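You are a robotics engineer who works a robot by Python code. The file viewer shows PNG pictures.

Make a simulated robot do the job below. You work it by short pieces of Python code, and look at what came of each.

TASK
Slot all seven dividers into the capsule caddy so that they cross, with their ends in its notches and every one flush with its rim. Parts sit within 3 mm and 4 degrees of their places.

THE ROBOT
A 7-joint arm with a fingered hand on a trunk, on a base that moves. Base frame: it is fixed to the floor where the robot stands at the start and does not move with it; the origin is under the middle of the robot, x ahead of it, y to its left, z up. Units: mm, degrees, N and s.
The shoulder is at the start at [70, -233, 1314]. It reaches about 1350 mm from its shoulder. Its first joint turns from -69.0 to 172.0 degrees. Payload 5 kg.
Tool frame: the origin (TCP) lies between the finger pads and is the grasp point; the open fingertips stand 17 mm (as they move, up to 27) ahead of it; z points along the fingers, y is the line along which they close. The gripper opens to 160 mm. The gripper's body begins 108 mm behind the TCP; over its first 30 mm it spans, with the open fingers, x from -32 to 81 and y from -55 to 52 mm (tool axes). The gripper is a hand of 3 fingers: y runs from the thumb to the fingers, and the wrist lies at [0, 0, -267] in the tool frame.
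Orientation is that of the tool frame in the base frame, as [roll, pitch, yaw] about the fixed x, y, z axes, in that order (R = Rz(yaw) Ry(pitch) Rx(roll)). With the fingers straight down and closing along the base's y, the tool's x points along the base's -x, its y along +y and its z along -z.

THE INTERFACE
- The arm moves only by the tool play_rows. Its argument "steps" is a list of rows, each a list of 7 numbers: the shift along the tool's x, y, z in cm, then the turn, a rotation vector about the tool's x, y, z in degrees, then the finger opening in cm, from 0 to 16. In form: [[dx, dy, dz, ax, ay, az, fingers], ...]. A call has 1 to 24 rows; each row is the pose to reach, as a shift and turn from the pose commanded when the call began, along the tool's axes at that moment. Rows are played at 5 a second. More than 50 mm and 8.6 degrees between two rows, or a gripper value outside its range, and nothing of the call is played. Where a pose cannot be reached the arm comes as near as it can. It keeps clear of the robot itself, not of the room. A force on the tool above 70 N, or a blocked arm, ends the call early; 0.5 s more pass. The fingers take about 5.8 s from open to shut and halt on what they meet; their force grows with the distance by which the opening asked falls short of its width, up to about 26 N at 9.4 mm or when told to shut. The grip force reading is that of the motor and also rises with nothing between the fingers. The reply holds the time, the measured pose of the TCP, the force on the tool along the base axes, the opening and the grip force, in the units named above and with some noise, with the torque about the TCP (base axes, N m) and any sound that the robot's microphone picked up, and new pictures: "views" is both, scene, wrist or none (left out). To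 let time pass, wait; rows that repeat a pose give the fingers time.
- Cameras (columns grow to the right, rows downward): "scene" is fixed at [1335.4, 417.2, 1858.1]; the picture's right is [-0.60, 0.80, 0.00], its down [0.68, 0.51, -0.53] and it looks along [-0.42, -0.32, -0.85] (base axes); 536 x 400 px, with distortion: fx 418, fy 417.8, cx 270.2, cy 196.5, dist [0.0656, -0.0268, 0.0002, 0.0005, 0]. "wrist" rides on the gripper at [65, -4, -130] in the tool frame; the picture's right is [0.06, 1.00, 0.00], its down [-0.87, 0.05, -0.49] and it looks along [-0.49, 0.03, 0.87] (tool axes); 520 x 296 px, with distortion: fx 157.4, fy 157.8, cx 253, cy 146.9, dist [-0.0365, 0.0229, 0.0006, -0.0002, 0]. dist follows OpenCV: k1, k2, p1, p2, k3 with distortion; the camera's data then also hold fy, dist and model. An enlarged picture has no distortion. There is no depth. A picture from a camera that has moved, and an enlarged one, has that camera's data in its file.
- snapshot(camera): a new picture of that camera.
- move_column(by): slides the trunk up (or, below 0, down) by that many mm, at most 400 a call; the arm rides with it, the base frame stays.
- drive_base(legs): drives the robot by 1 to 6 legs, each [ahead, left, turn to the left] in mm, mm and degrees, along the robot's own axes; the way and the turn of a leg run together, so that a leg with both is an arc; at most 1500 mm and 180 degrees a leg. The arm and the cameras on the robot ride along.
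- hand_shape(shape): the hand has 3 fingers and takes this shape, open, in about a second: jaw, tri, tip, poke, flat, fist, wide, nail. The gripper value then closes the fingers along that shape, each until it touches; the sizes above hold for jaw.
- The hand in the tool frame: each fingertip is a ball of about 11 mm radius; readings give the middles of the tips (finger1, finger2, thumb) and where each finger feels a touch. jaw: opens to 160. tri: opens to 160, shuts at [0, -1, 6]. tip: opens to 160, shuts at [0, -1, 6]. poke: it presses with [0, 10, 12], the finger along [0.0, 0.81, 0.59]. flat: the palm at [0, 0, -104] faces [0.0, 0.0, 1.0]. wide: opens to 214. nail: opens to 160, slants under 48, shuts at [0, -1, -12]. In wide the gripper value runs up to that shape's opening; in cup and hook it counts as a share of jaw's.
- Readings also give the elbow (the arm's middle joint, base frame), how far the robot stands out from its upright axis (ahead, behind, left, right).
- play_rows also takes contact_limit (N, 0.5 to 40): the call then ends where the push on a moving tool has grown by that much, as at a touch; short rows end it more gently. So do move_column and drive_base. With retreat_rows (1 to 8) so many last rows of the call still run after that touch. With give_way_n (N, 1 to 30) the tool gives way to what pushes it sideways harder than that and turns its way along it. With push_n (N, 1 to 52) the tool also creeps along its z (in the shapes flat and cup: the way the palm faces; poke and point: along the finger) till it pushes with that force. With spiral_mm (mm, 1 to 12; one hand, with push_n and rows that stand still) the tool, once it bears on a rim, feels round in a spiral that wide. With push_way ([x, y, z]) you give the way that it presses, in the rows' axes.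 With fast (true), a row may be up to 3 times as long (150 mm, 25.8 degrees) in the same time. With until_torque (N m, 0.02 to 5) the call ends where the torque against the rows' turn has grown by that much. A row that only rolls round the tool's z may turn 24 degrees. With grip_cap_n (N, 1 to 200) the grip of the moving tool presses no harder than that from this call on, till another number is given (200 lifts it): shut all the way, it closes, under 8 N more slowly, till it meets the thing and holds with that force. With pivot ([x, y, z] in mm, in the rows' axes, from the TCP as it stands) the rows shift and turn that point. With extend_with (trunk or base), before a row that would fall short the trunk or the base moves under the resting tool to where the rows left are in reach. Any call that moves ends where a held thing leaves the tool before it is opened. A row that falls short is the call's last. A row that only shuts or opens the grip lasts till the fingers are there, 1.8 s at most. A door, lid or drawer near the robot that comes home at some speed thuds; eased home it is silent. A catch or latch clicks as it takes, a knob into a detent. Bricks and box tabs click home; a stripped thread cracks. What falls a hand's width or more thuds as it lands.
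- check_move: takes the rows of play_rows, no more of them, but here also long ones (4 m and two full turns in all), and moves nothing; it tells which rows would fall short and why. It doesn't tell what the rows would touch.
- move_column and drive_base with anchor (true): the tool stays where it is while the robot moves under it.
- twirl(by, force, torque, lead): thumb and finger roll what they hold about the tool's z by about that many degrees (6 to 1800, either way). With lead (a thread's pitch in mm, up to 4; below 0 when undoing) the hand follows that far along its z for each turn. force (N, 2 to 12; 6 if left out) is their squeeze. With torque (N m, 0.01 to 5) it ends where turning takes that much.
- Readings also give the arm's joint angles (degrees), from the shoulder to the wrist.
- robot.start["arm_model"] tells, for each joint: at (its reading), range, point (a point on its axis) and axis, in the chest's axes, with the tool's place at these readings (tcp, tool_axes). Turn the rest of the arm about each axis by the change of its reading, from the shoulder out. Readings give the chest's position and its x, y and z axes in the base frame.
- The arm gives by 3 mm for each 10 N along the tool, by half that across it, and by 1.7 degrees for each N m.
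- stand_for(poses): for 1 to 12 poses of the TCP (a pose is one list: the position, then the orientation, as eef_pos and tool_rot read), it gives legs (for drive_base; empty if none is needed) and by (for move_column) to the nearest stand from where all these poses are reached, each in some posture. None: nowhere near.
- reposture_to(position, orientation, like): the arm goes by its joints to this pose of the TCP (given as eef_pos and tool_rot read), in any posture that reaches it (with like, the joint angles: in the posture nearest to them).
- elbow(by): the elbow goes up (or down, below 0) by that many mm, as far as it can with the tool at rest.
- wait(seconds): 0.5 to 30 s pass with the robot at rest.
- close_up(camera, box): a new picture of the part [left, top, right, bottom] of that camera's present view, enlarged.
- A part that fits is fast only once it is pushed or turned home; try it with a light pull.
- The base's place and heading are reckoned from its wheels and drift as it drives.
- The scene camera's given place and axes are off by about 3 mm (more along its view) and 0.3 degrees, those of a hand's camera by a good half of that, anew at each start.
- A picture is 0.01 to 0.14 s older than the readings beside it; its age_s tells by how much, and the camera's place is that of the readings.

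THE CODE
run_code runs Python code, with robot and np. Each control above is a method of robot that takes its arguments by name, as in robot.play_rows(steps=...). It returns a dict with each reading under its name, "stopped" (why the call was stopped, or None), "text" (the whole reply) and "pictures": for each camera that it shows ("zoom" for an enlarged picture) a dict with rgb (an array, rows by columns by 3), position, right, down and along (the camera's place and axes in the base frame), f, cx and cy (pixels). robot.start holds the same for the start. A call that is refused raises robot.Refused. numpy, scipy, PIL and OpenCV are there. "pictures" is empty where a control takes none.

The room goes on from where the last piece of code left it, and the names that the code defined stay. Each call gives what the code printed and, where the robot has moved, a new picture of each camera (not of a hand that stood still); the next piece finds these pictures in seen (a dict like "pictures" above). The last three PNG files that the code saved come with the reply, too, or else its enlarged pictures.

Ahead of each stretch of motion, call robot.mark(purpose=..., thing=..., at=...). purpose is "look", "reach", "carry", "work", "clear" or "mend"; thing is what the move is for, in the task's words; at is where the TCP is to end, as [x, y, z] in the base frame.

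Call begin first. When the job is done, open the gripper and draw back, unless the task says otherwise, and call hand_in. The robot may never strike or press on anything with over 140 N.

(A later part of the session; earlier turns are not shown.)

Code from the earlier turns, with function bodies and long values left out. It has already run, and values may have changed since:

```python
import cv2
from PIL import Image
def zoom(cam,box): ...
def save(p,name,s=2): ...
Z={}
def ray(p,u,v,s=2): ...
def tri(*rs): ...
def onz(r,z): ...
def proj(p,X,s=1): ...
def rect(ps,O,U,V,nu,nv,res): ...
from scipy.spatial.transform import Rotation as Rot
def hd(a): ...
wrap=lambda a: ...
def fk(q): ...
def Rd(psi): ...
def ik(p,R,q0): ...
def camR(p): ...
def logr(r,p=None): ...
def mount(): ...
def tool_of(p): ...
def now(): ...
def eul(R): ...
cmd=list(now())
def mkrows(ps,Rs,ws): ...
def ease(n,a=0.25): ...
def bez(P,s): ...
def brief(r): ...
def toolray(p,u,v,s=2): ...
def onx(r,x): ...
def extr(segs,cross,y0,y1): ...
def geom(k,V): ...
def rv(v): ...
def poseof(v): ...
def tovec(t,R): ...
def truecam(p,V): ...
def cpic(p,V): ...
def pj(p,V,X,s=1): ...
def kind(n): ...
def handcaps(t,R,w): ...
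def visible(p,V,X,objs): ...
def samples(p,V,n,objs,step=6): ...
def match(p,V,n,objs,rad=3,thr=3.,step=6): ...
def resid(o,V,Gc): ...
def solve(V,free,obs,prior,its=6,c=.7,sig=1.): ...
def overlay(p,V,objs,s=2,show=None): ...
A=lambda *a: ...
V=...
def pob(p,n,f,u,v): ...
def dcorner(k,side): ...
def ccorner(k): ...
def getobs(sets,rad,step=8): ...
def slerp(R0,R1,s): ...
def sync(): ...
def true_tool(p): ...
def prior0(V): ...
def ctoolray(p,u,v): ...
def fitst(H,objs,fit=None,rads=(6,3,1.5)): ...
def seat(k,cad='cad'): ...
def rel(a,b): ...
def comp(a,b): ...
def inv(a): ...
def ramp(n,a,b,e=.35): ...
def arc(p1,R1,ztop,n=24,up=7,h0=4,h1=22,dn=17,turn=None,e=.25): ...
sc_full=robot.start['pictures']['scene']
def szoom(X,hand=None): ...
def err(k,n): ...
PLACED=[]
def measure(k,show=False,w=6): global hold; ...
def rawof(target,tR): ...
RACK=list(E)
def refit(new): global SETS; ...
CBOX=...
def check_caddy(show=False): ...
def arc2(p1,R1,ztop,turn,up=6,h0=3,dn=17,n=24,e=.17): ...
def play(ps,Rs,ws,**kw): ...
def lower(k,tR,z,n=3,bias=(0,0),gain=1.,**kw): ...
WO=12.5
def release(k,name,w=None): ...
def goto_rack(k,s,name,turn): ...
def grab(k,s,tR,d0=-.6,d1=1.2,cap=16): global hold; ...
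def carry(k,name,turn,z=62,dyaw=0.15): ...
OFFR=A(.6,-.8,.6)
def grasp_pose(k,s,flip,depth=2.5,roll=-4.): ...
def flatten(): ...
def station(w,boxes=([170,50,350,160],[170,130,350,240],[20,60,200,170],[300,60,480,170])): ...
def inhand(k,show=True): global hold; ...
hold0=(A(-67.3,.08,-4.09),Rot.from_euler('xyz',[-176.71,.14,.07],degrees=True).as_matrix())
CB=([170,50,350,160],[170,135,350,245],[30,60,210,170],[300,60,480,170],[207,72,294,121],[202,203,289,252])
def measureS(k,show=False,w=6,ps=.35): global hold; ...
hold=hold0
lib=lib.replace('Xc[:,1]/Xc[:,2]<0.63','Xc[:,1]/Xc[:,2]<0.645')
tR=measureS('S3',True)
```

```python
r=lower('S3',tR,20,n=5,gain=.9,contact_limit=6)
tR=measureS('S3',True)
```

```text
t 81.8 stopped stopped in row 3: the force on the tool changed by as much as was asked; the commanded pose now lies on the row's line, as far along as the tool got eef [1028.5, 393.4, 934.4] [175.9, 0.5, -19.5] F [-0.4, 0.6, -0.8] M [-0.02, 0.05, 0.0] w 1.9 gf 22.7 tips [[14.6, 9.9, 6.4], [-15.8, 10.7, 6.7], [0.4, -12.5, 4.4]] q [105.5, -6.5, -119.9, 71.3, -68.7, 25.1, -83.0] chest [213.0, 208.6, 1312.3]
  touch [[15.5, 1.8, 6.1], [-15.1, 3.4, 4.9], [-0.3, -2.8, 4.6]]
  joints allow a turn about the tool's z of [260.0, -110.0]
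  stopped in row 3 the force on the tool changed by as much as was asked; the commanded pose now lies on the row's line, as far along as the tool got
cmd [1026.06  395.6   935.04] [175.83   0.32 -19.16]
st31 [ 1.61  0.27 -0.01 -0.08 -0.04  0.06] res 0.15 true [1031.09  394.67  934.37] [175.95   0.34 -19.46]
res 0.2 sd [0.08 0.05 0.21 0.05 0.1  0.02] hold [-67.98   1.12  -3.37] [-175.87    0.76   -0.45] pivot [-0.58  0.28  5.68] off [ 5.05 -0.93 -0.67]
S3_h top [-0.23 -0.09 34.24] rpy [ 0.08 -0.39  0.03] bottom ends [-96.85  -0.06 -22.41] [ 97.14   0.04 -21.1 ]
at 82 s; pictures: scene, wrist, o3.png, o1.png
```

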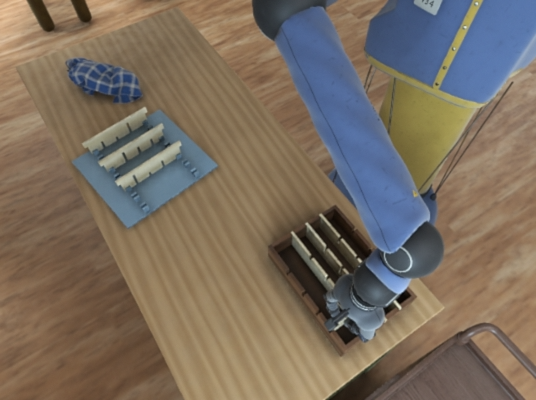

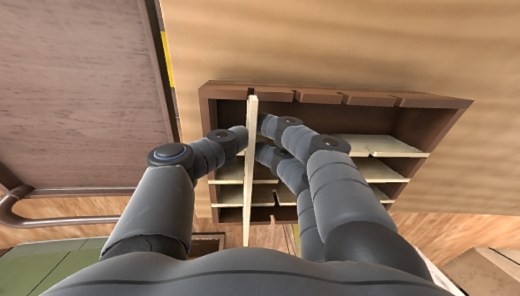

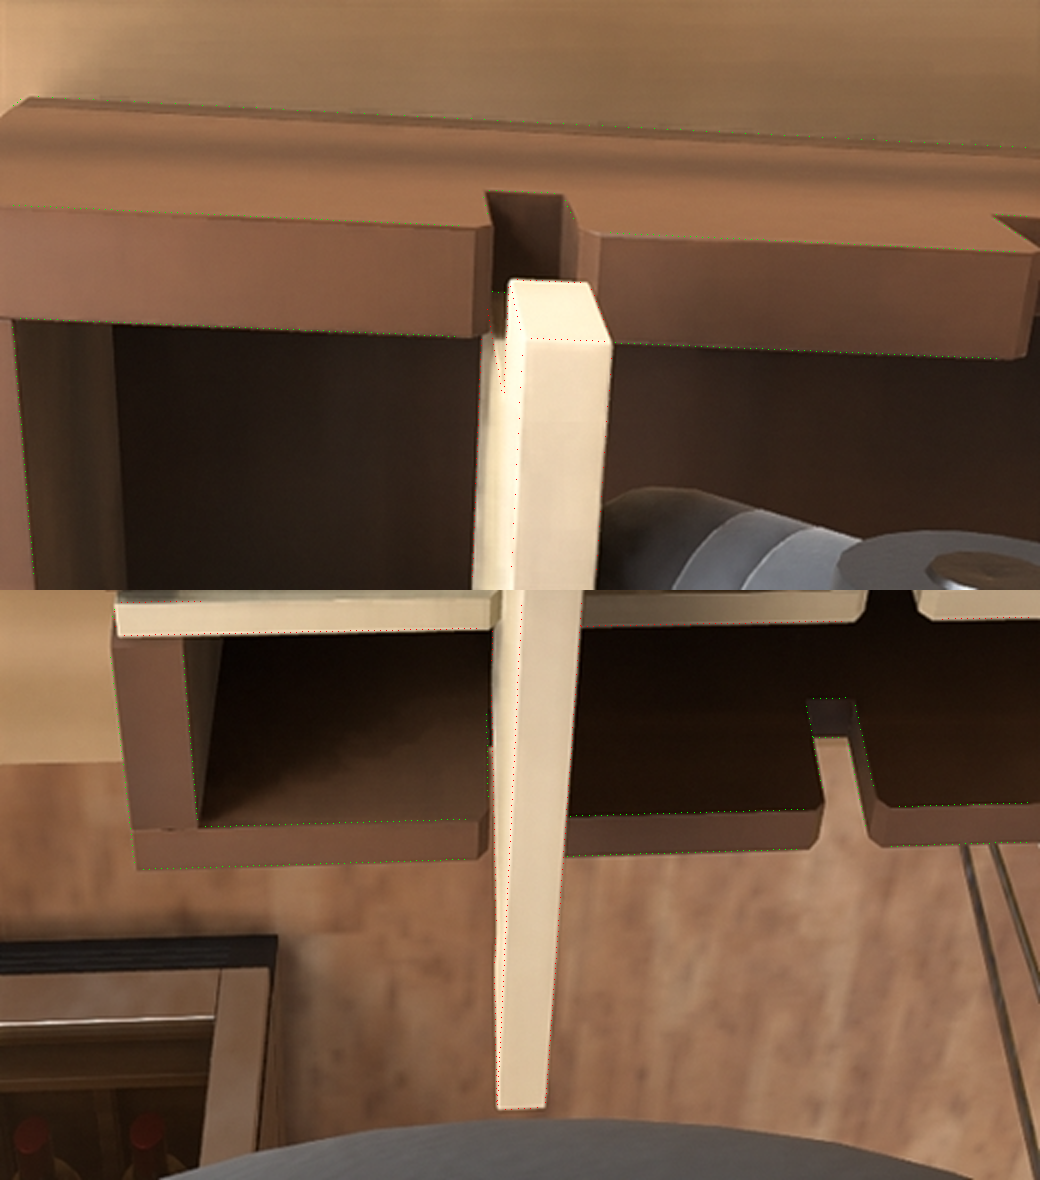

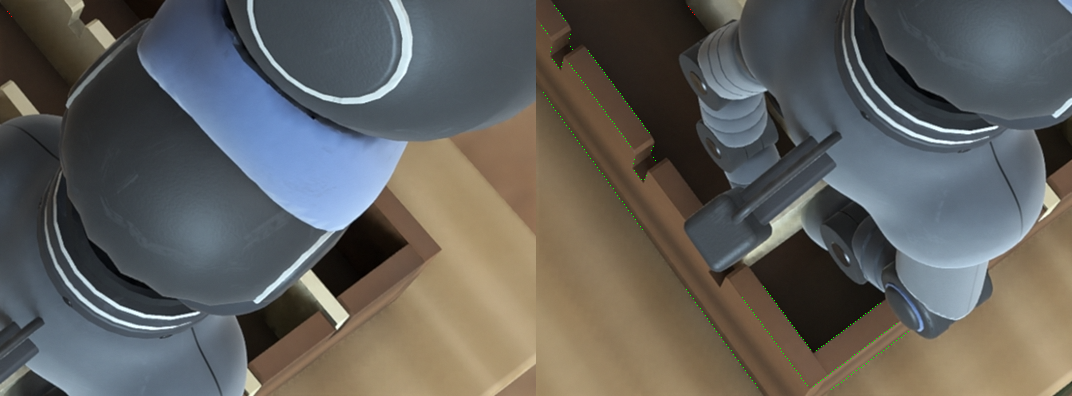

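```python
def gam(p,g=.5,s=2): return cv2.resize((255*(p['rgb']/255)**g).astype(np.uint8),None,fx=s,fy=s,interpolation=cv2.INTER_CUBIC)
a=zoom('wrist',[228,82,272,107]);b=zoom('wrist',[205,150,292,199])
Image.fromarray(np.vstack([gam(a),gam(b,.7)])).save('o3.png')
dt,dR=poseof(V['S3_h']);u,v=pj(sc_full,V,dt+dR@A(95,0,-40))[0]
c=zoom('scene',[int(u)-22,int(v)-16,int(u)+22,int(v)+17]);Image.fromarray(gam(c,.7)).save('o1.png')
t,R=poseof(V['S3']);im=rect([cpic(Z[q],V) for q in('r3','r5','r6')],t+R@A(-110,3,3),R[:,0],-R[:,2],1100,350,5)
t,R=poseof(V['L2']);im2=rect([cpic(Z[q],V) for q in('r1','r3','r5','r6')],t+R@A(60,3,3),R[:,0],-R[:,2],1100,700,11)
Image.fromarray(np.vstack([im,im2])).save('o2.png')
print(r['text'])
```

```text
clock: 81.8
eef_pos: [1028.5, 393.4, 934.4]
tool_rot: [175.9, 0.5, -19.5]
contact_force: [-0.4, 0.6, -0.8]
moment: [-0.02, 0.05, 0.0]
gripper_width: 1.9
grip_force: 22.7
shape: jaw
fingertips: [[14.6, 9.9, 6.4], [-15.8, 10.7, 6.7], [0.4, -12.5, 4.4]]
touch: [[15.5, 1.8, 6.1], [-15.1, 3.4, 4.9], [-0.3, -2.8, 4.6]]
joint angles: [105.5, -6.5, -119.9, 71.3, -68.7, 25.1, -83.0]
elbow: [815.1, 70.3, 1441.6]
joints allow a turn about the tool's z of: [260.0, -110.0]
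trunk travel left (down, up): [-703.0, 237.0]
robot x, y, heading: [204.3, 208.0, 0.3]
stands out: [918.0, 280.0, 280.0, 311.0]
chest position: [213.0, 208.6, 1312.3]
chest axes: [[1.0, 0.0022, -0.0056], [-0.0021, 1.0, 0.0007], [0.0056, -0.0006, 1.0]]
stopped in row 3: the force on the tool changed by as much as was asked; the commanded pose now lies on the row's line, as far along as the tool got
at 82 s; pictures: o3.png, o1.png, o2.png
```

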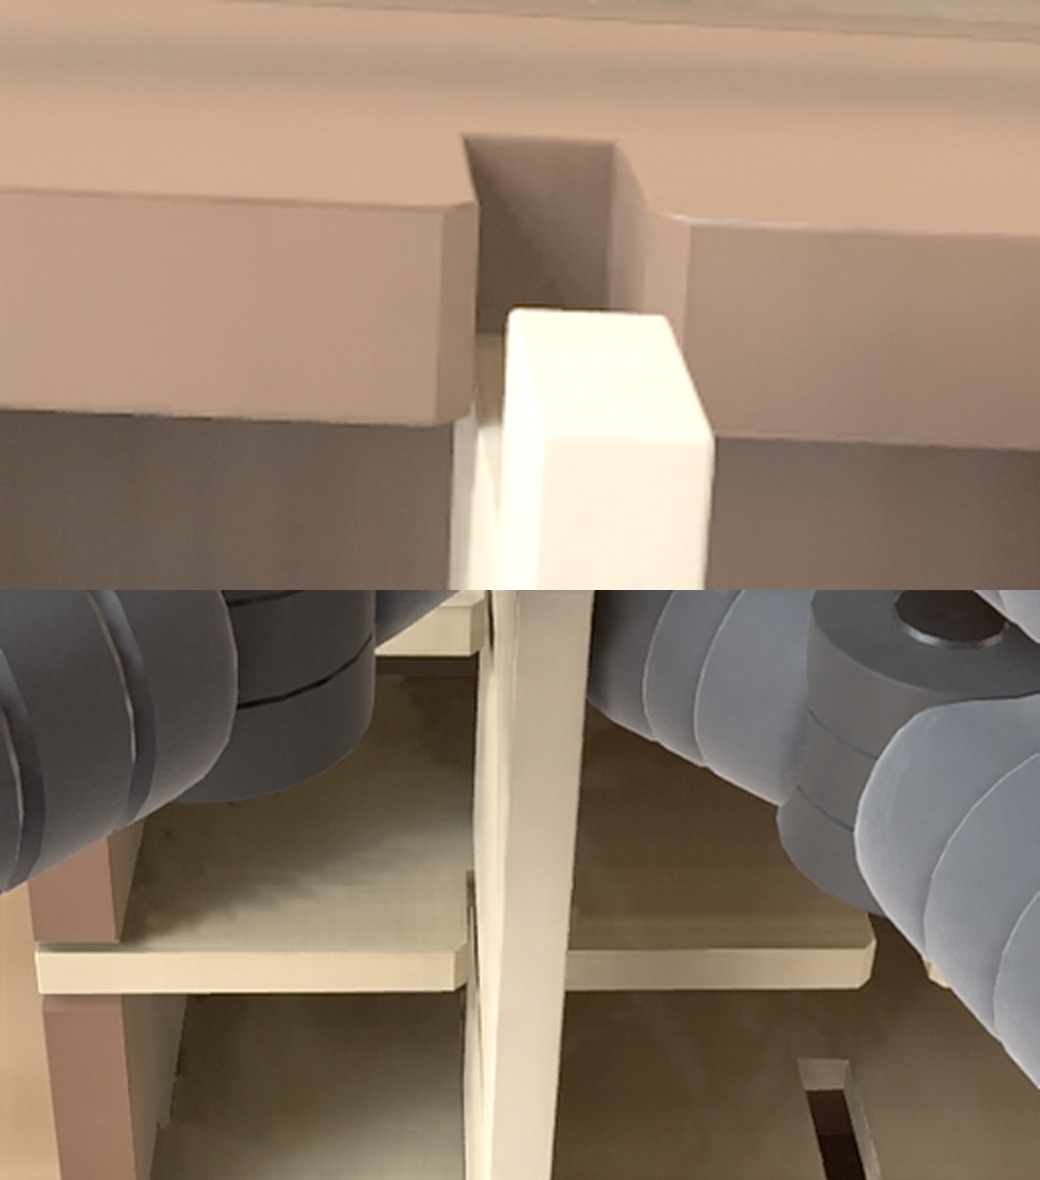

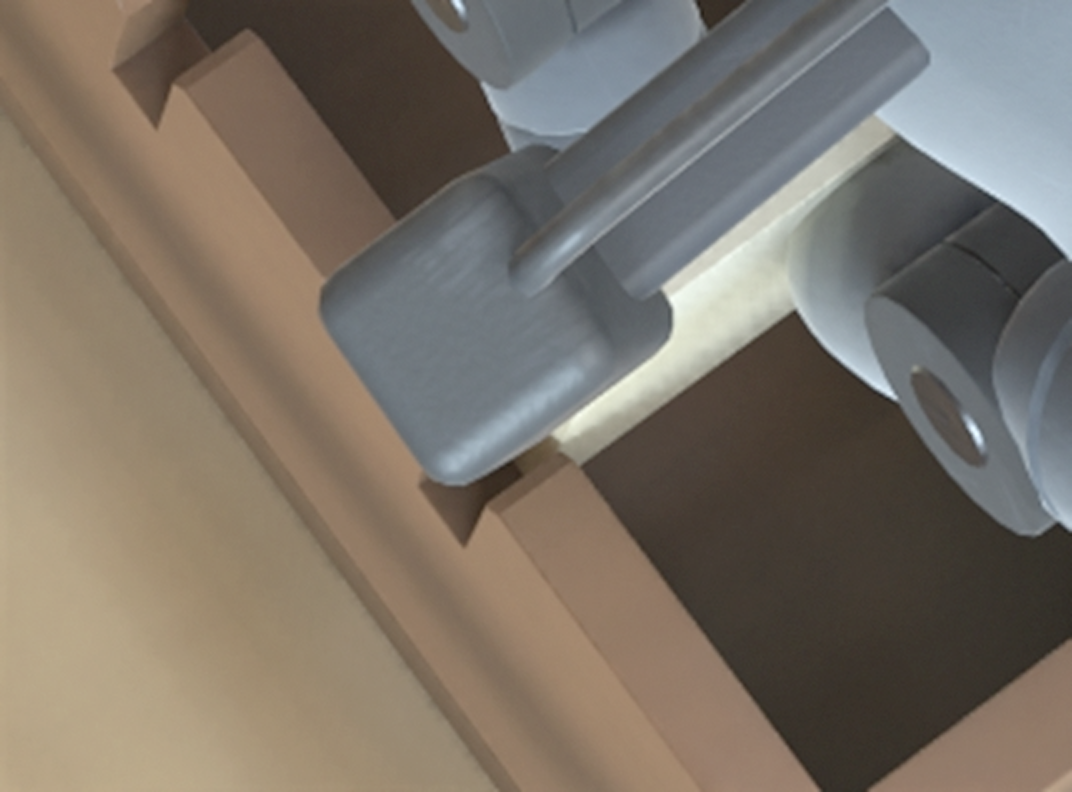

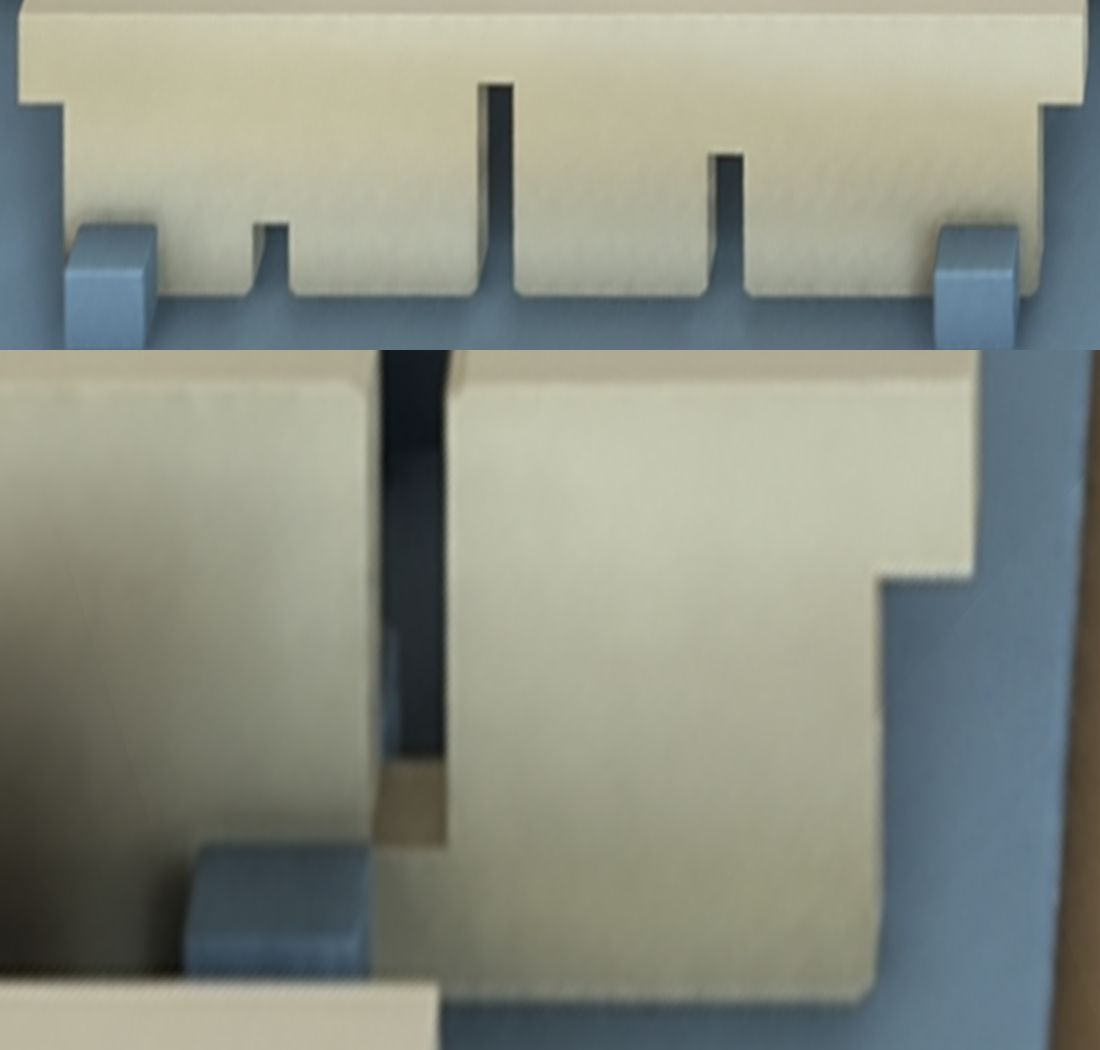

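```python
def straight(dz,n,side=(0,0),k='S3',**kw):
    sR=seat(k)[1];s=ease(n,.2);sh=np.minimum(1,(np.arange(n)+1)/1)
    d=sR@A(*side,-dz);return play(cmd[0]+np.c_[sh,sh,s]*d,[cmd[1]]*n,0,views='none',**kw)
r=straight(21,9,side=(.4,.1),contact_limit=12)
tR=measureS('S3',True)
```

```text
t 83.8 stopped None eef [1029.0, 394.1, 914.7] [175.4, 0.7, -19.4] F [-1.3, 0.2, 0.2] M [-0.03, 0.07, -0.01] w 1.9 gf 21.6 tips [[14.6, 9.9, 6.4], [-15.8, 10.7, 6.7], [0.4, -12.5, 4.4]] q [104.1, -7.1, -120.7, 70.1, -68.3, 24.9, -83.4] chest [212.6, 208.6, 1312.4]
  touch [[14.6, 1.6, 6.8], [-15.3, 2.7, 4.5], [0.2, -2.6, 4.7]]
  joints allow a turn about the tool's z of [260.0, -110.0]
cmd [1026.47  395.57  914.04] [175.83   0.32 -19.16]
st32 [ 1.58  0.24  0.37  0.02 -0.03  0.06] res 0.16 true [1031.27  395.    914.57] [175.54   0.71 -19.43]
res 0.2 sd [0.08 0.04 0.21 0.05 0.1  0.02] hold [-67.98   1.15  -3.25] [-175.88    1.2    -0.48] pivot [-0.51  0.27  5.29] off [ 4.8  -0.57  0.52]
S3_h top [-0.16  0.23 14.76] rpy [-0.34 -0.44  0.13] bottom ends [-96.73  -0.32 -41.98] [ 97.27   0.12 -40.49]
at 84 s; pictures: scene, wrist, o3.png, o1.png
```

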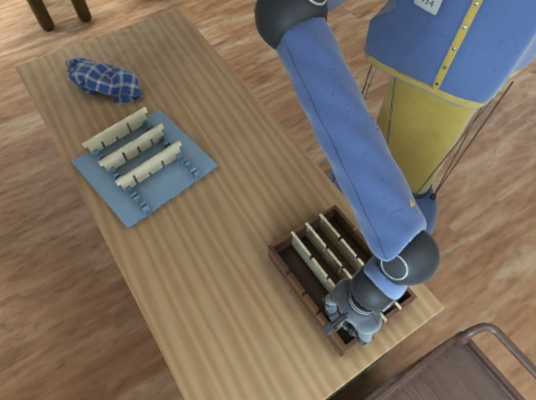

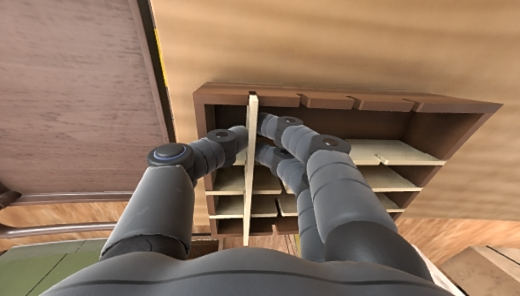

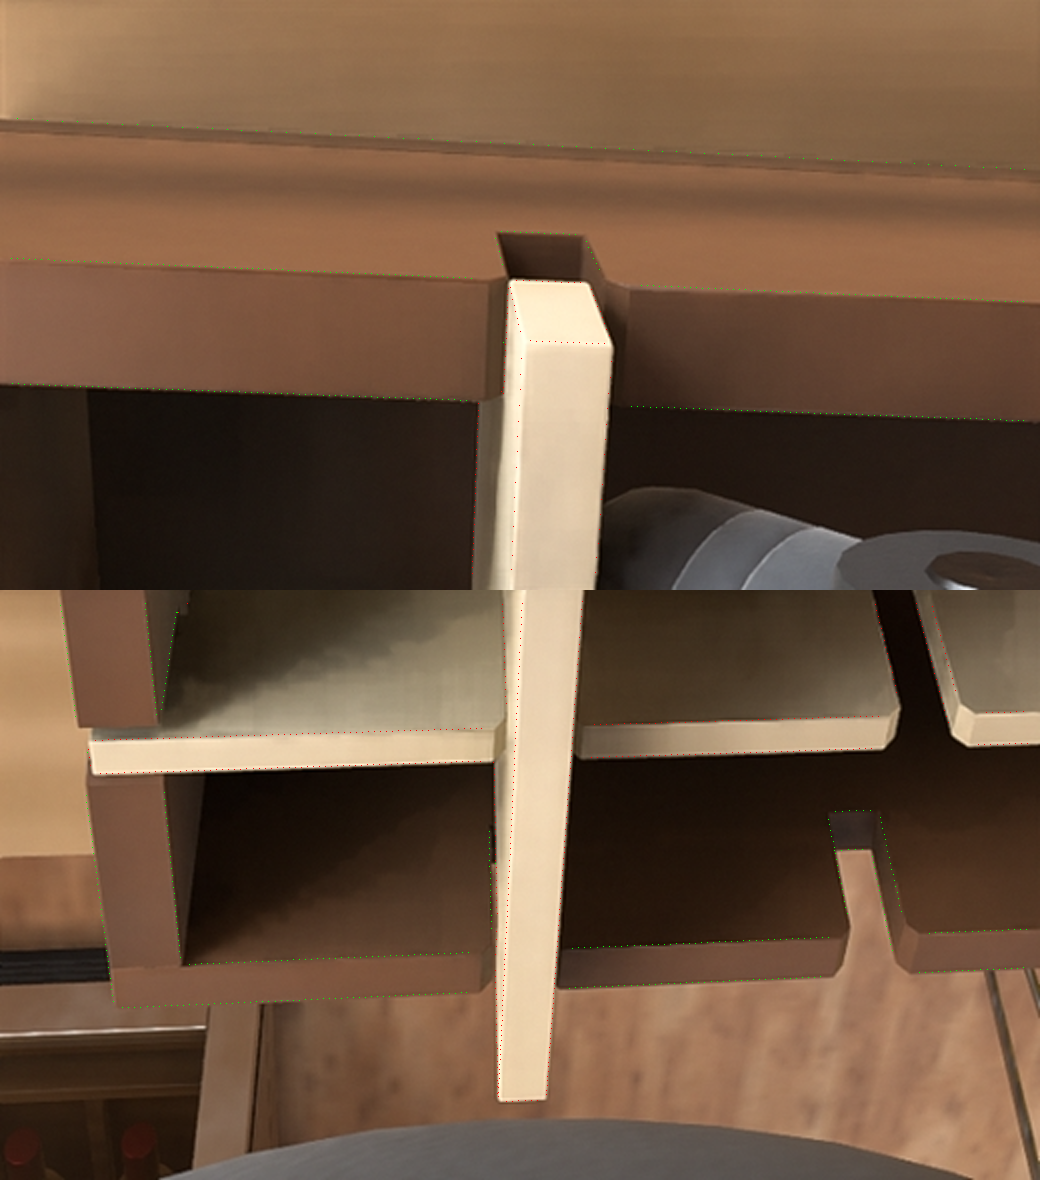

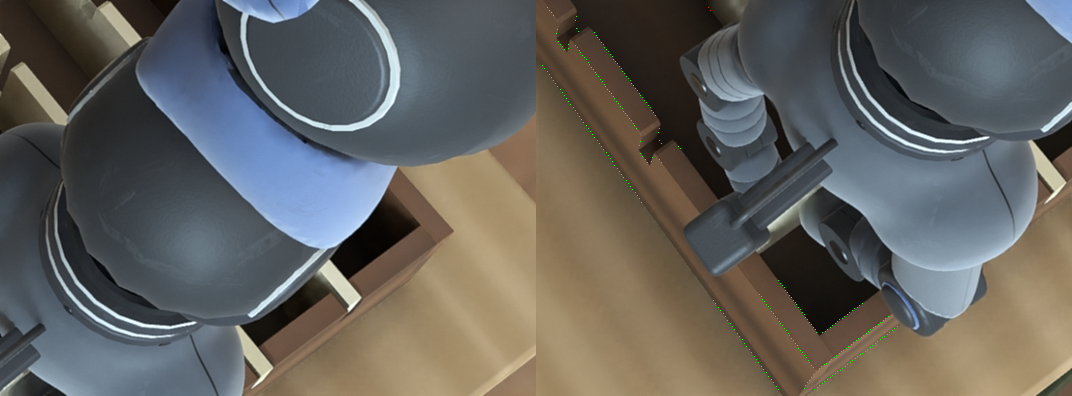

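```python
r=straight(15.8,7,side=(-.2,0),contact_limit=10)
tR=measureS('S3',True)
```

```text
t 85.5 stopped None eef [1029.4, 393.7, 900.7] [175.4, 0.7, -19.4] F [0.3, 0.0, 0.4] M [-0.02, -0.02, -0.01] w 0.3 gf 21.8 tips [[14.6, 9.9, 6.4], [-15.8, 10.7, 6.7], [0.3, -12.5, 5.5]] q [103.1, -7.1, -121.1, 69.9, -67.7, 24.0, -83.2] chest [212.8, 208.6, 1312.4]
  touch [[15.0, 3.3, 6.3], [-14.2, 3.2, 5.8], [0.7, -2.9, 4.5]]
  joints allow a turn about the tool's z of [260.0, -110.0]
cmd [1026.28  395.63  898.24] [175.83   0.32 -19.16]
st33 [ 0.71  0.8   0.29  0.1  -0.02  0.01] res 0.2 true [1031.01  394.59  899.59] [175.58   0.72 -19.46]
res 0.21 sd [0.08 0.04 0.2  0.06 0.09 0.02] hold [-67.83   0.94  -3.62] [-176.5     0.77   -0.35] pivot [-0.42  0.33  5.43] off [ 4.73 -1.04  1.34]
S3_h top [-0.12  0.01  0.14] rpy [-0.93 -0.02 -0.06] bottom ends [-97.1   -0.79 -55.89] [ 96.9   -0.99 -55.82]
at 85 s; pictures: scene, wrist, o3.png, o1.png
```

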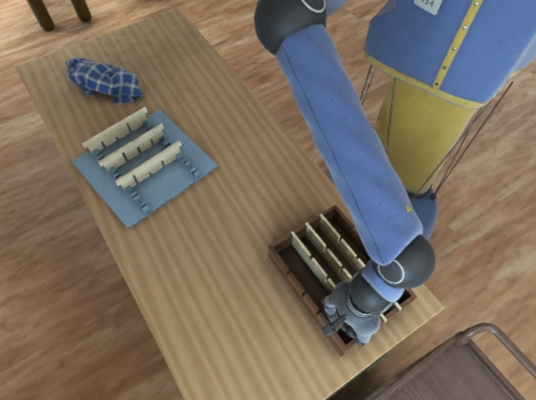

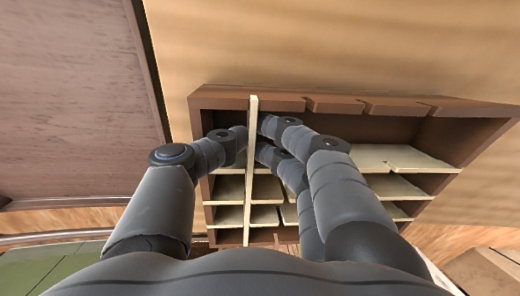

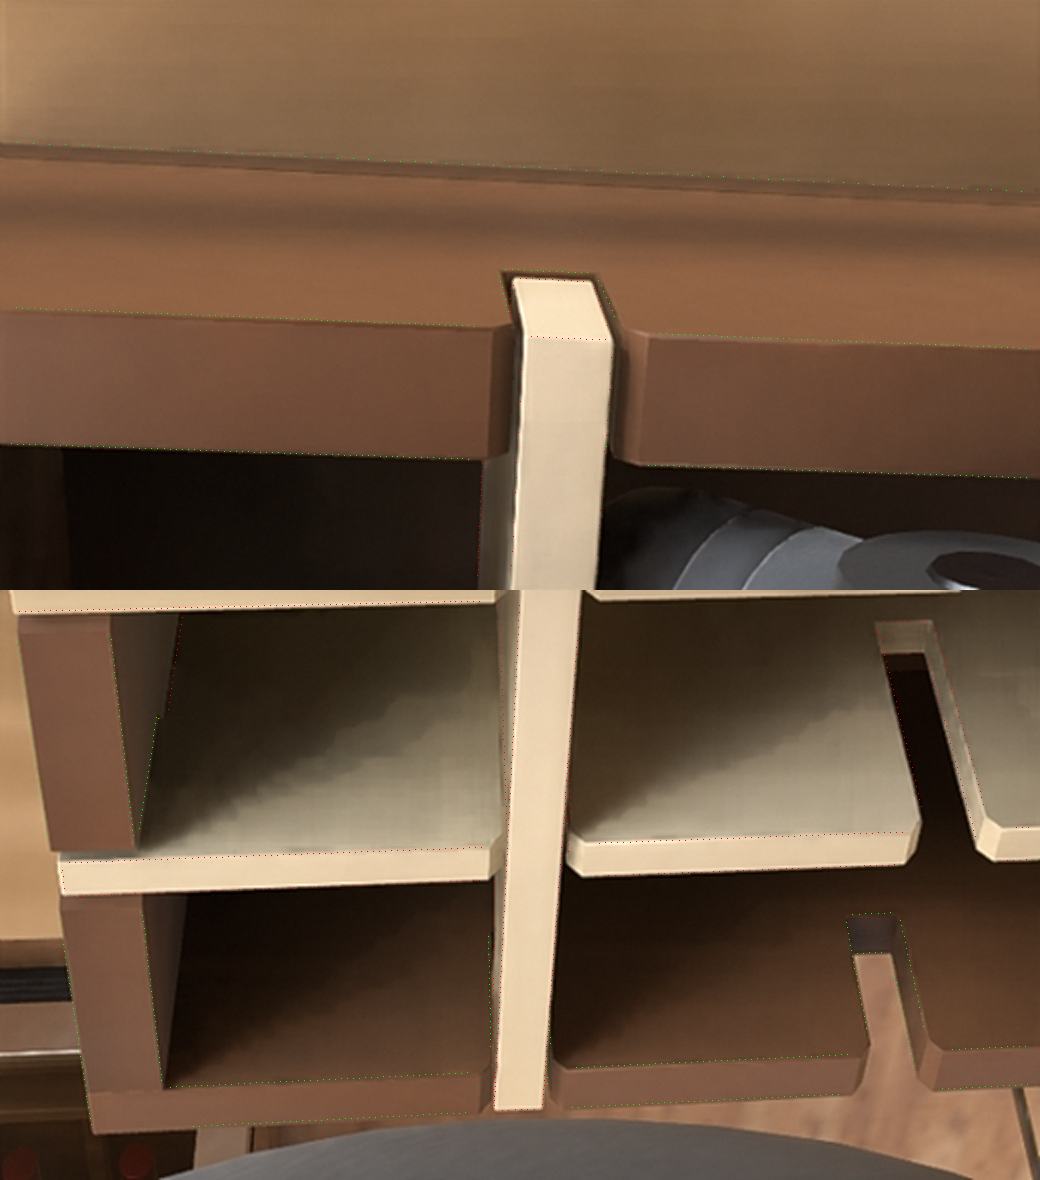

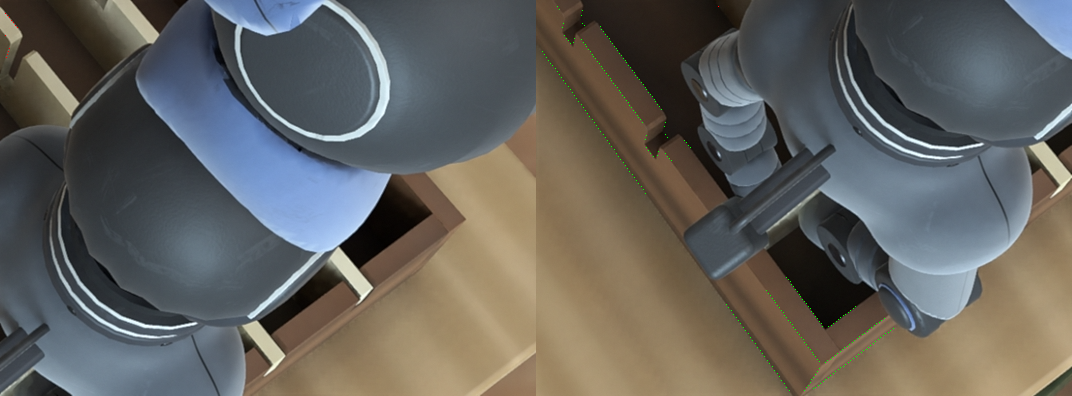

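```python
def arc3(p1,R1,ztop,turn,n=24,up=6,dn=16):
    p0,R0=cmd;sh=ramp(n,0,n-1,.2);sr=ramp(n,0,n,.15)
    z=p0[2]+(ztop-p0[2])*ramp(n,0,up)+(p1[2]-ztop)*ramp(n,dn,n)
    ps=np.c_[p0[:2]+sh[:,None]*(p1-p0)[:2],z]
    e0,e1=eul(R0),eul(R1);d=wrap(e1-e0);d[2]=turn+wrap(d[2]-turn)
    Rs=[Rot.from_euler('xyz',e0+d*t,degrees=True).as_matrix() for t in sr]
    print('max step',np.linalg.norm(np.diff(np.vstack([p0,ps]),axis=0),axis=1).max().round(1),(abs(d[2])*np.diff(sr).max()).round(2))
    return ps,Rs
def release_up(k,name='short divider'):
    r=release(k,name);assert r['gripper_width']>9 and r['grip_force']<3
    return r
def goto_rackS(k,turn,name='short divider'):
    play(cmd[0]+np.outer(ease(3,.3),A(0,0,36)),[cmd[1]]*3,WO,views='none')
    gp,gR=grasp_pose(k,68,1,3.)
    ps,Rs=arc3(gp-OFFR+A(0,0,32),rv([0,0,.15])@gR,985,turn)
    ck=robot.check_move(steps=mkrows(ps,Rs,[WO]*24))['text'];assert ck.startswith('every'),ck
    robot.mark(purpose='reach',thing=name,at=gp.tolist())
    play(ps,Rs,WO,views='none')
    H=station(14);tR=fitst(H,RACK,rads=(10,6,3,1.5));print('to grasp',gp-tR[0],wrap(eul(gR)-eul(tR[1])),'off',tR[0]-cmd[0])
    Image.fromarray(np.hstack([overlay(H[i],V,RACK,1) for i in(0,1)])).save('o3.png')
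    return tR,H
OFFC=A(4.6,-.6,-.5)
r=release_up('S3');tR,H=goto_rackS('S0',-172);check_caddy(True);flatten()
```

```text
t 86.6 stopped None eef [1028.3, 394.3, 899.0] [175.4, 0.7, -19.4] F [0.3, -0.5, 0.8] M [-0.01, 0.01, 0.01] w 10.3 gf 0.1 tips [[14.9, 16.9, 7.4], [-14.6, 16.6, 6.3], [0.0, -18.4, 5.1]] q [103.0, -7.2, -121.1, 69.8, -67.7, 24.0, -83.3] chest [212.7, 208.5, 1312.4]
  mean force [0.16, -0.27, 0.66]
  joints allow a turn about the tool's z of [260.0, -110.0]
cmd [1026.28  395.63  898.24] [175.83   0.32 -19.16]
t 87.6 stopped None eef [1028.9, 393.9, 935.4] [175.4, 0.7, -19.4] F [0.6, 0.1, 0.0] M [0.01, 0.03, 0.02] w 11.4 gf 0.0 tips [[14.6, 17.0, 6.5], [-14.6, 16.6, 6.3], [0.0, -18.4, 5.1]] q [105.3, -6.7, -119.9, 70.6, -69.2, 25.5, -83.5] chest [212.6, 208.5, 1312.4]
  joints allow a turn about the tool's z of [260.0, -110.0]
cmd [1026.28  395.63  934.24] [175.83   0.32 -19.16]
max step 46.3 8.39
t 93.6 stopped None eef [873.6, -436.7, 932.5] [176.1, -0.2, 169.2] F [0.8, 0.2, -0.4] M [-0.01, 0.01, 0.02] w 11.5 gf 0.0 tips [[14.6, 17.0, 6.5], [-14.6, 16.6, 6.3], [0.0, -18.4, 5.1]] q [116.3, 73.3, -125.7, 97.0, -76.8, 9.0, 33.4] chest [209.6, 198.4, 1313.6]
  joints allow a turn about the tool's z of [140.0, -200.0]
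cmd [ 877.55 -437.94  930.3 ] [176.    0.  169.4]
st34 [-0.07  0.01 -0.68 -0.02  0.    0.12] res 0.12 true [ 872.92 -437.13  933.21] [176.19  -0.22 169.08]
to grasp [  5.23  -1.62 -34.31] [-0.19  0.22  0.17] off [-4.63  0.82  2.91]
res 0.17 caddy shift [-0. -0. -0.  0. -0. -0.]
L2_p top [0.12 0.04 0.08] rpy [ 0.14  0.04 -0.13] bottom ends [-138.92    0.5   -55.82] [139.07  -0.15 -56.03]
L0_p top [ 0.55 -0.28 -0.02] rpy [ 0.07 -0.05 -0.03] bottom ends [-138.39   -0.13  -56.15] [139.61  -0.28 -55.89]
L1_p top [ 0.34 -0.12  0.58] rpy [ 0.07 -0.09 -0.08] bottom ends [-138.58    0.13  -55.63] [139.42  -0.24 -55.21]
S3_p top [0.39 0.33 1.18] rpy [-0.98 -0.41 -0.12] bottom ends [-96.2   -0.43 -55.51] [ 97.79  -0.82 -54.11]
at 94 s; pictures: scene, wrist, o3.png, o4.png
```

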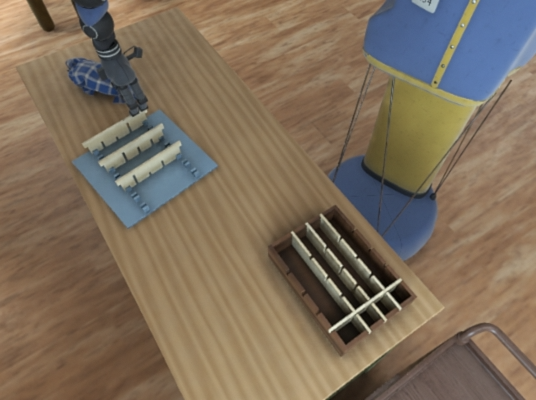

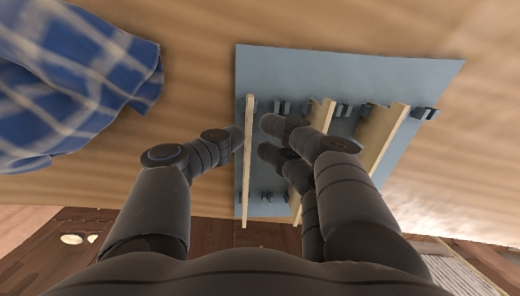

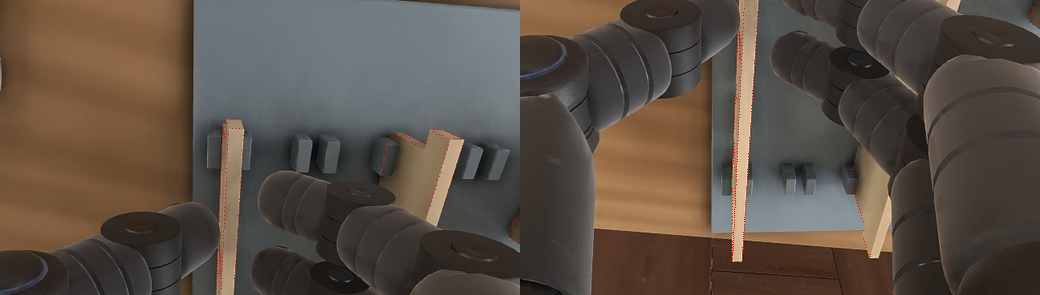

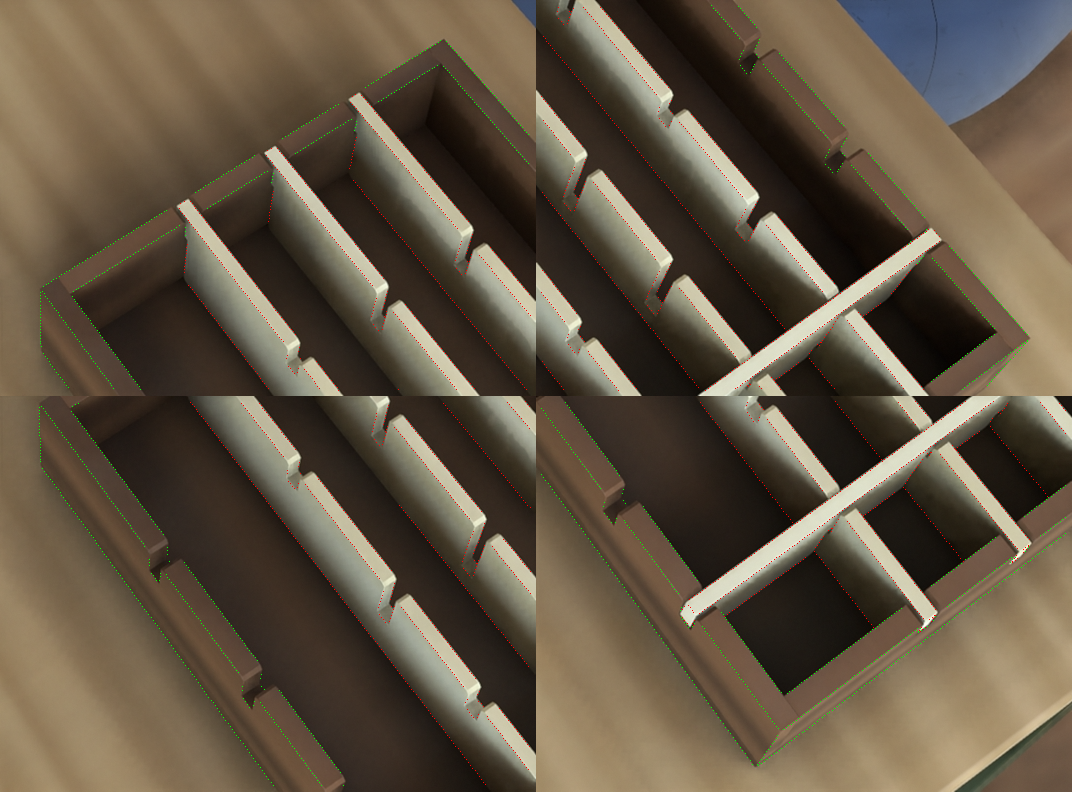

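```python
def check_caddy(show=False,sz=.05):
    Ss=[zoom('scene',list(b)) for b in CBOX];ob=['cad']+PLACED;c0=V['cad'].copy()
    def pr(V):
        r=[(V['cad']-c0)/A(3,3,.001,.001,.001,1)]
        for m in PLACED:
            t,R=rel(seat(kind(m)),poseof(V[m]));r.append(np.r_[t,eul(R)]/A(.6,.6,sz,1,sz/3,.3))
        return np.concatenate(r)
    for rad in(4,2.5,1.5): e,S=solve(V,ob,getobs([(p,ob,ob) for p in Ss],rad,5),pr,c=.5,its=4)
    print('res',round(e,2),'caddy shift',V['cad']-c0)
    for m in PLACED: err(kind(m),m)
    if show: Image.fromarray(np.vstack([np.hstack([overlay(Ss[i],V,ob,1) for i in ii]) for ii in((0,1),(3,2))])).save('o4.png')
check_caddy()
tR=grab('S0',68,tR,d0=3.,d1=3.,cap=22)
if tR is not None: inhand('S0',False);hold0=hold
```

```text
res 0.16 caddy shift [-0. -0. -0.  0. -0.  0.]
L2_p top [0.09 0.08 0.  ] rpy [ 0.13  0.   -0.15] bottom ends [-138.91    0.56  -56.  ] [139.09  -0.17 -56.  ]
L0_p top [ 0.58 -0.28 -0.  ] rpy [ 0.06 -0.   -0.01] bottom ends [-138.42   -0.19  -56.  ] [139.58  -0.25 -56.  ]
L1_p top [0.25 0.07 0.  ] rpy [ 0.06  0.   -0.05] bottom ends [-138.75    0.24  -56.  ] [139.25   0.01 -56.  ]
S3_p top [0.21 0.18 0.  ] rpy [-0.97 -0.   -0.16] bottom ends [-96.79  -0.49 -55.99] [ 97.2   -1.05 -55.99]
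t 95.6 stopped None eef [880.2, -438.6, 899.3] [176.1, -0.3, 169.2] F [-0.6, 0.2, 0.3] M [0.02, -0.01, -0.01] w 11.5 gf 0.2 tips [[14.6, 17.0, 6.5], [-14.6, 16.6, 6.3], [0.0, -18.4, 5.1]] q [112.7, 72.5, -125.8, 95.6, -73.4, 8.3, 33.0] chest [209.8, 198.4, 1313.6]
  joints allow a turn about the tool's z of [140.0, -200.0]
cmd [ 882.77 -439.56  895.99] [175.91   0.11 169.49]
st35 [-0.62  0.42 -1.15 -0.02  0.03  0.03] res 0.13 true [ 878.74 -438.82  899.17] [176.21  -0.28 169.09]
left [-0.59  0.07 -0.27]
t 97.0 stopped None eef [880.2, -438.7, 899.3] [176.1, -0.2, 169.2] F [0.4, -0.6, 0.1] M [-0.02, -0.04, 0.02] w 1.6 gf 22.3 tips [[14.8, 11.6, 6.0], [-14.5, 11.0, 5.5], [-0.3, -11.1, 3.6]] q [112.7, 72.5, -125.8, 95.6, -73.4, 8.2, 32.9] chest [209.7, 198.3, 1313.6]
  touch [[15.8, 4.3, 4.7], [-14.9, 4.2, 6.5], [-0.3, -2.1, 5.3]]
  joints allow a turn about the tool's z of [140.0, -200.0]
cmd [ 882.77 -439.56  895.73] [175.91   0.11 169.49]
st36 [-0.8   0.4  -0.76 -0.06  0.06  0.01] res 0.11 true [ 878.59 -439.06  899.59] [176.27  -0.25 169.11]
hold [-67.49   0.96  -2.56] [-176.08   -0.24   -0.16] off [-4.18  0.5   3.86]
st37 [-0.8   0.4  -0.76 -0.06  0.06  0.01] res 0.11 true [ 878.59 -439.06  899.58] [176.27  -0.25 169.11]
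res 0.14 sd [0.07 0.04 0.06 0.07 0.06 0.03] moved [ 0.18  0.21  0.31  0.54 -0.29 -0.36] hold [-67.63   1.22  -2.86] [-175.54    0.03    0.22]
at 97 s; pictures: scene, wrist, o3.png
```

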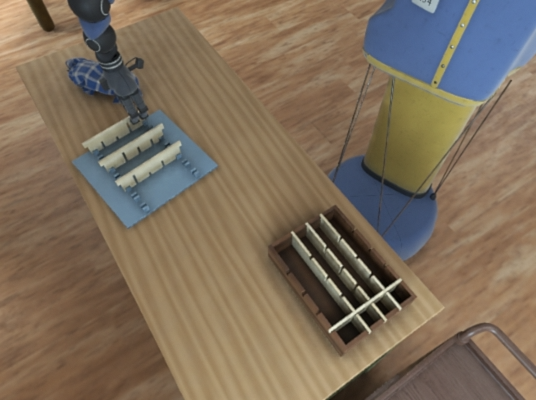

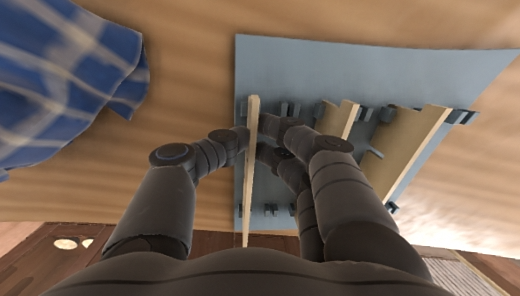

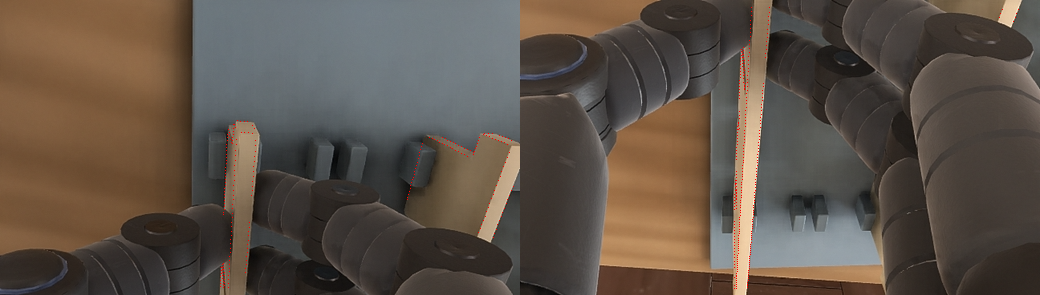

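```python
EOFF=A(.1,-.25,.3);OFFC=A(4.5,-.6,0)
def carryS(k,turn,z=64,name='short divider'):
    global hold
    piv=hold[1].T@(A(0,0,5.7)-hold[0]);Rh=rv([0,.3,0])@hold[1];hold=(A(0,0,5.7)-Rh@piv,Rh)
    sp,sR=seat(k);tp,tRr=comp((sp+A(0,0,z),sR),inv(hold));R1=Rot.from_euler('xyz',eul(tRr)+EOFF,degrees=True).as_matrix()
    robot.mark(purpose='carry',thing=name,at=(tp-A(0,0,z)).tolist())
    if abs(turn)>120:
        r=play(cmd[0]+np.outer(ease(5,.3),A(0,0,76)),[cmd[1]]*5,0,views='none');assert r['stopped'] is None and r['grip_force']>10
        ps,Rs=arc3(tp-OFFC,R1,1005,turn)
    else: ps,Rs=arc2(tp-OFFC,R1,1003,turn)
    ck=robot.check_move(steps=mkrows(ps,Rs,[0]*24))['text'];assert ck.startswith('every'),ck
    return play(ps,Rs,0,views='none')
r=carryS('S0',172,z=67);tR=measureS('S0',True)
```

```text
t 98.5 stopped None eef [879.8, -439.8, 974.6] [176.1, -0.2, 169.2] F [0.7, 0.4, -1.5] M [0.03, 0.03, -0.03] w 1.5 gf 22.1 tips [[14.8, 11.6, 6.0], [-14.5, 11.0, 5.5], [-0.3, -11.1, 3.6]] q [118.8, 72.9, -124.0, 96.2, -80.9, 10.4, 32.7] chest [209.7, 198.5, 1313.3]
  touch [[14.5, 3.6, 5.2], [-15.0, 3.2, 6.3], [0.1, -1.4, 4.4]]
  joints allow a turn about the tool's z of [140.0, -200.0]
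cmd [ 882.77 -439.56  971.73] [175.91   0.11 169.49]
max step 43.7 8.41
t 104.0 stopped None eef [1015.8, 350.6, 968.4] [175.4, 0.1, -18.8] F [0.1, 0.4, -1.4] M [-0.02, -0.01, -0.01] w 1.5 gf 22.0 tips [[14.8, 11.6, 6.0], [-14.5, 11.0, 5.5], [-0.3, -11.1, 3.6]] q [112.2, -3.5, -124.7, 79.6, -63.0, 28.9, -79.1] chest [212.3, 207.1, 1311.8]
  touch [[14.8, 4.0, 4.9], [-15.1, 3.4, 6.4], [0.1, -1.5, 5.2]]
  joints allow a turn about the tool's z of [260.0, -110.0]
cmd [1011.57  351.79  967.98] [175.65   0.09 -18.5 ]
st38 [ 1.84  0.04 -0.    0.03 -0.08  0.15] res 0.14 true [1017.43  351.96  968.74] [175.44   0.2  -18.77]
res 0.18 sd [0.09 0.07 0.21 0.05 0.1  0.02] hold [-67.81   0.51  -2.34] [-175.53    0.47    0.82] pivot [-0.11 -0.01  5.71] off [5.89 0.18 0.74]
S0_h top [ 0.92  1.86 67.37] rpy [-0.1  -0.31 -0.56] bottom ends [-95.77   2.71  10.84] [98.22  0.81 11.89]
at 104 s; pictures: scene, wrist, o3.png, o1.png
```

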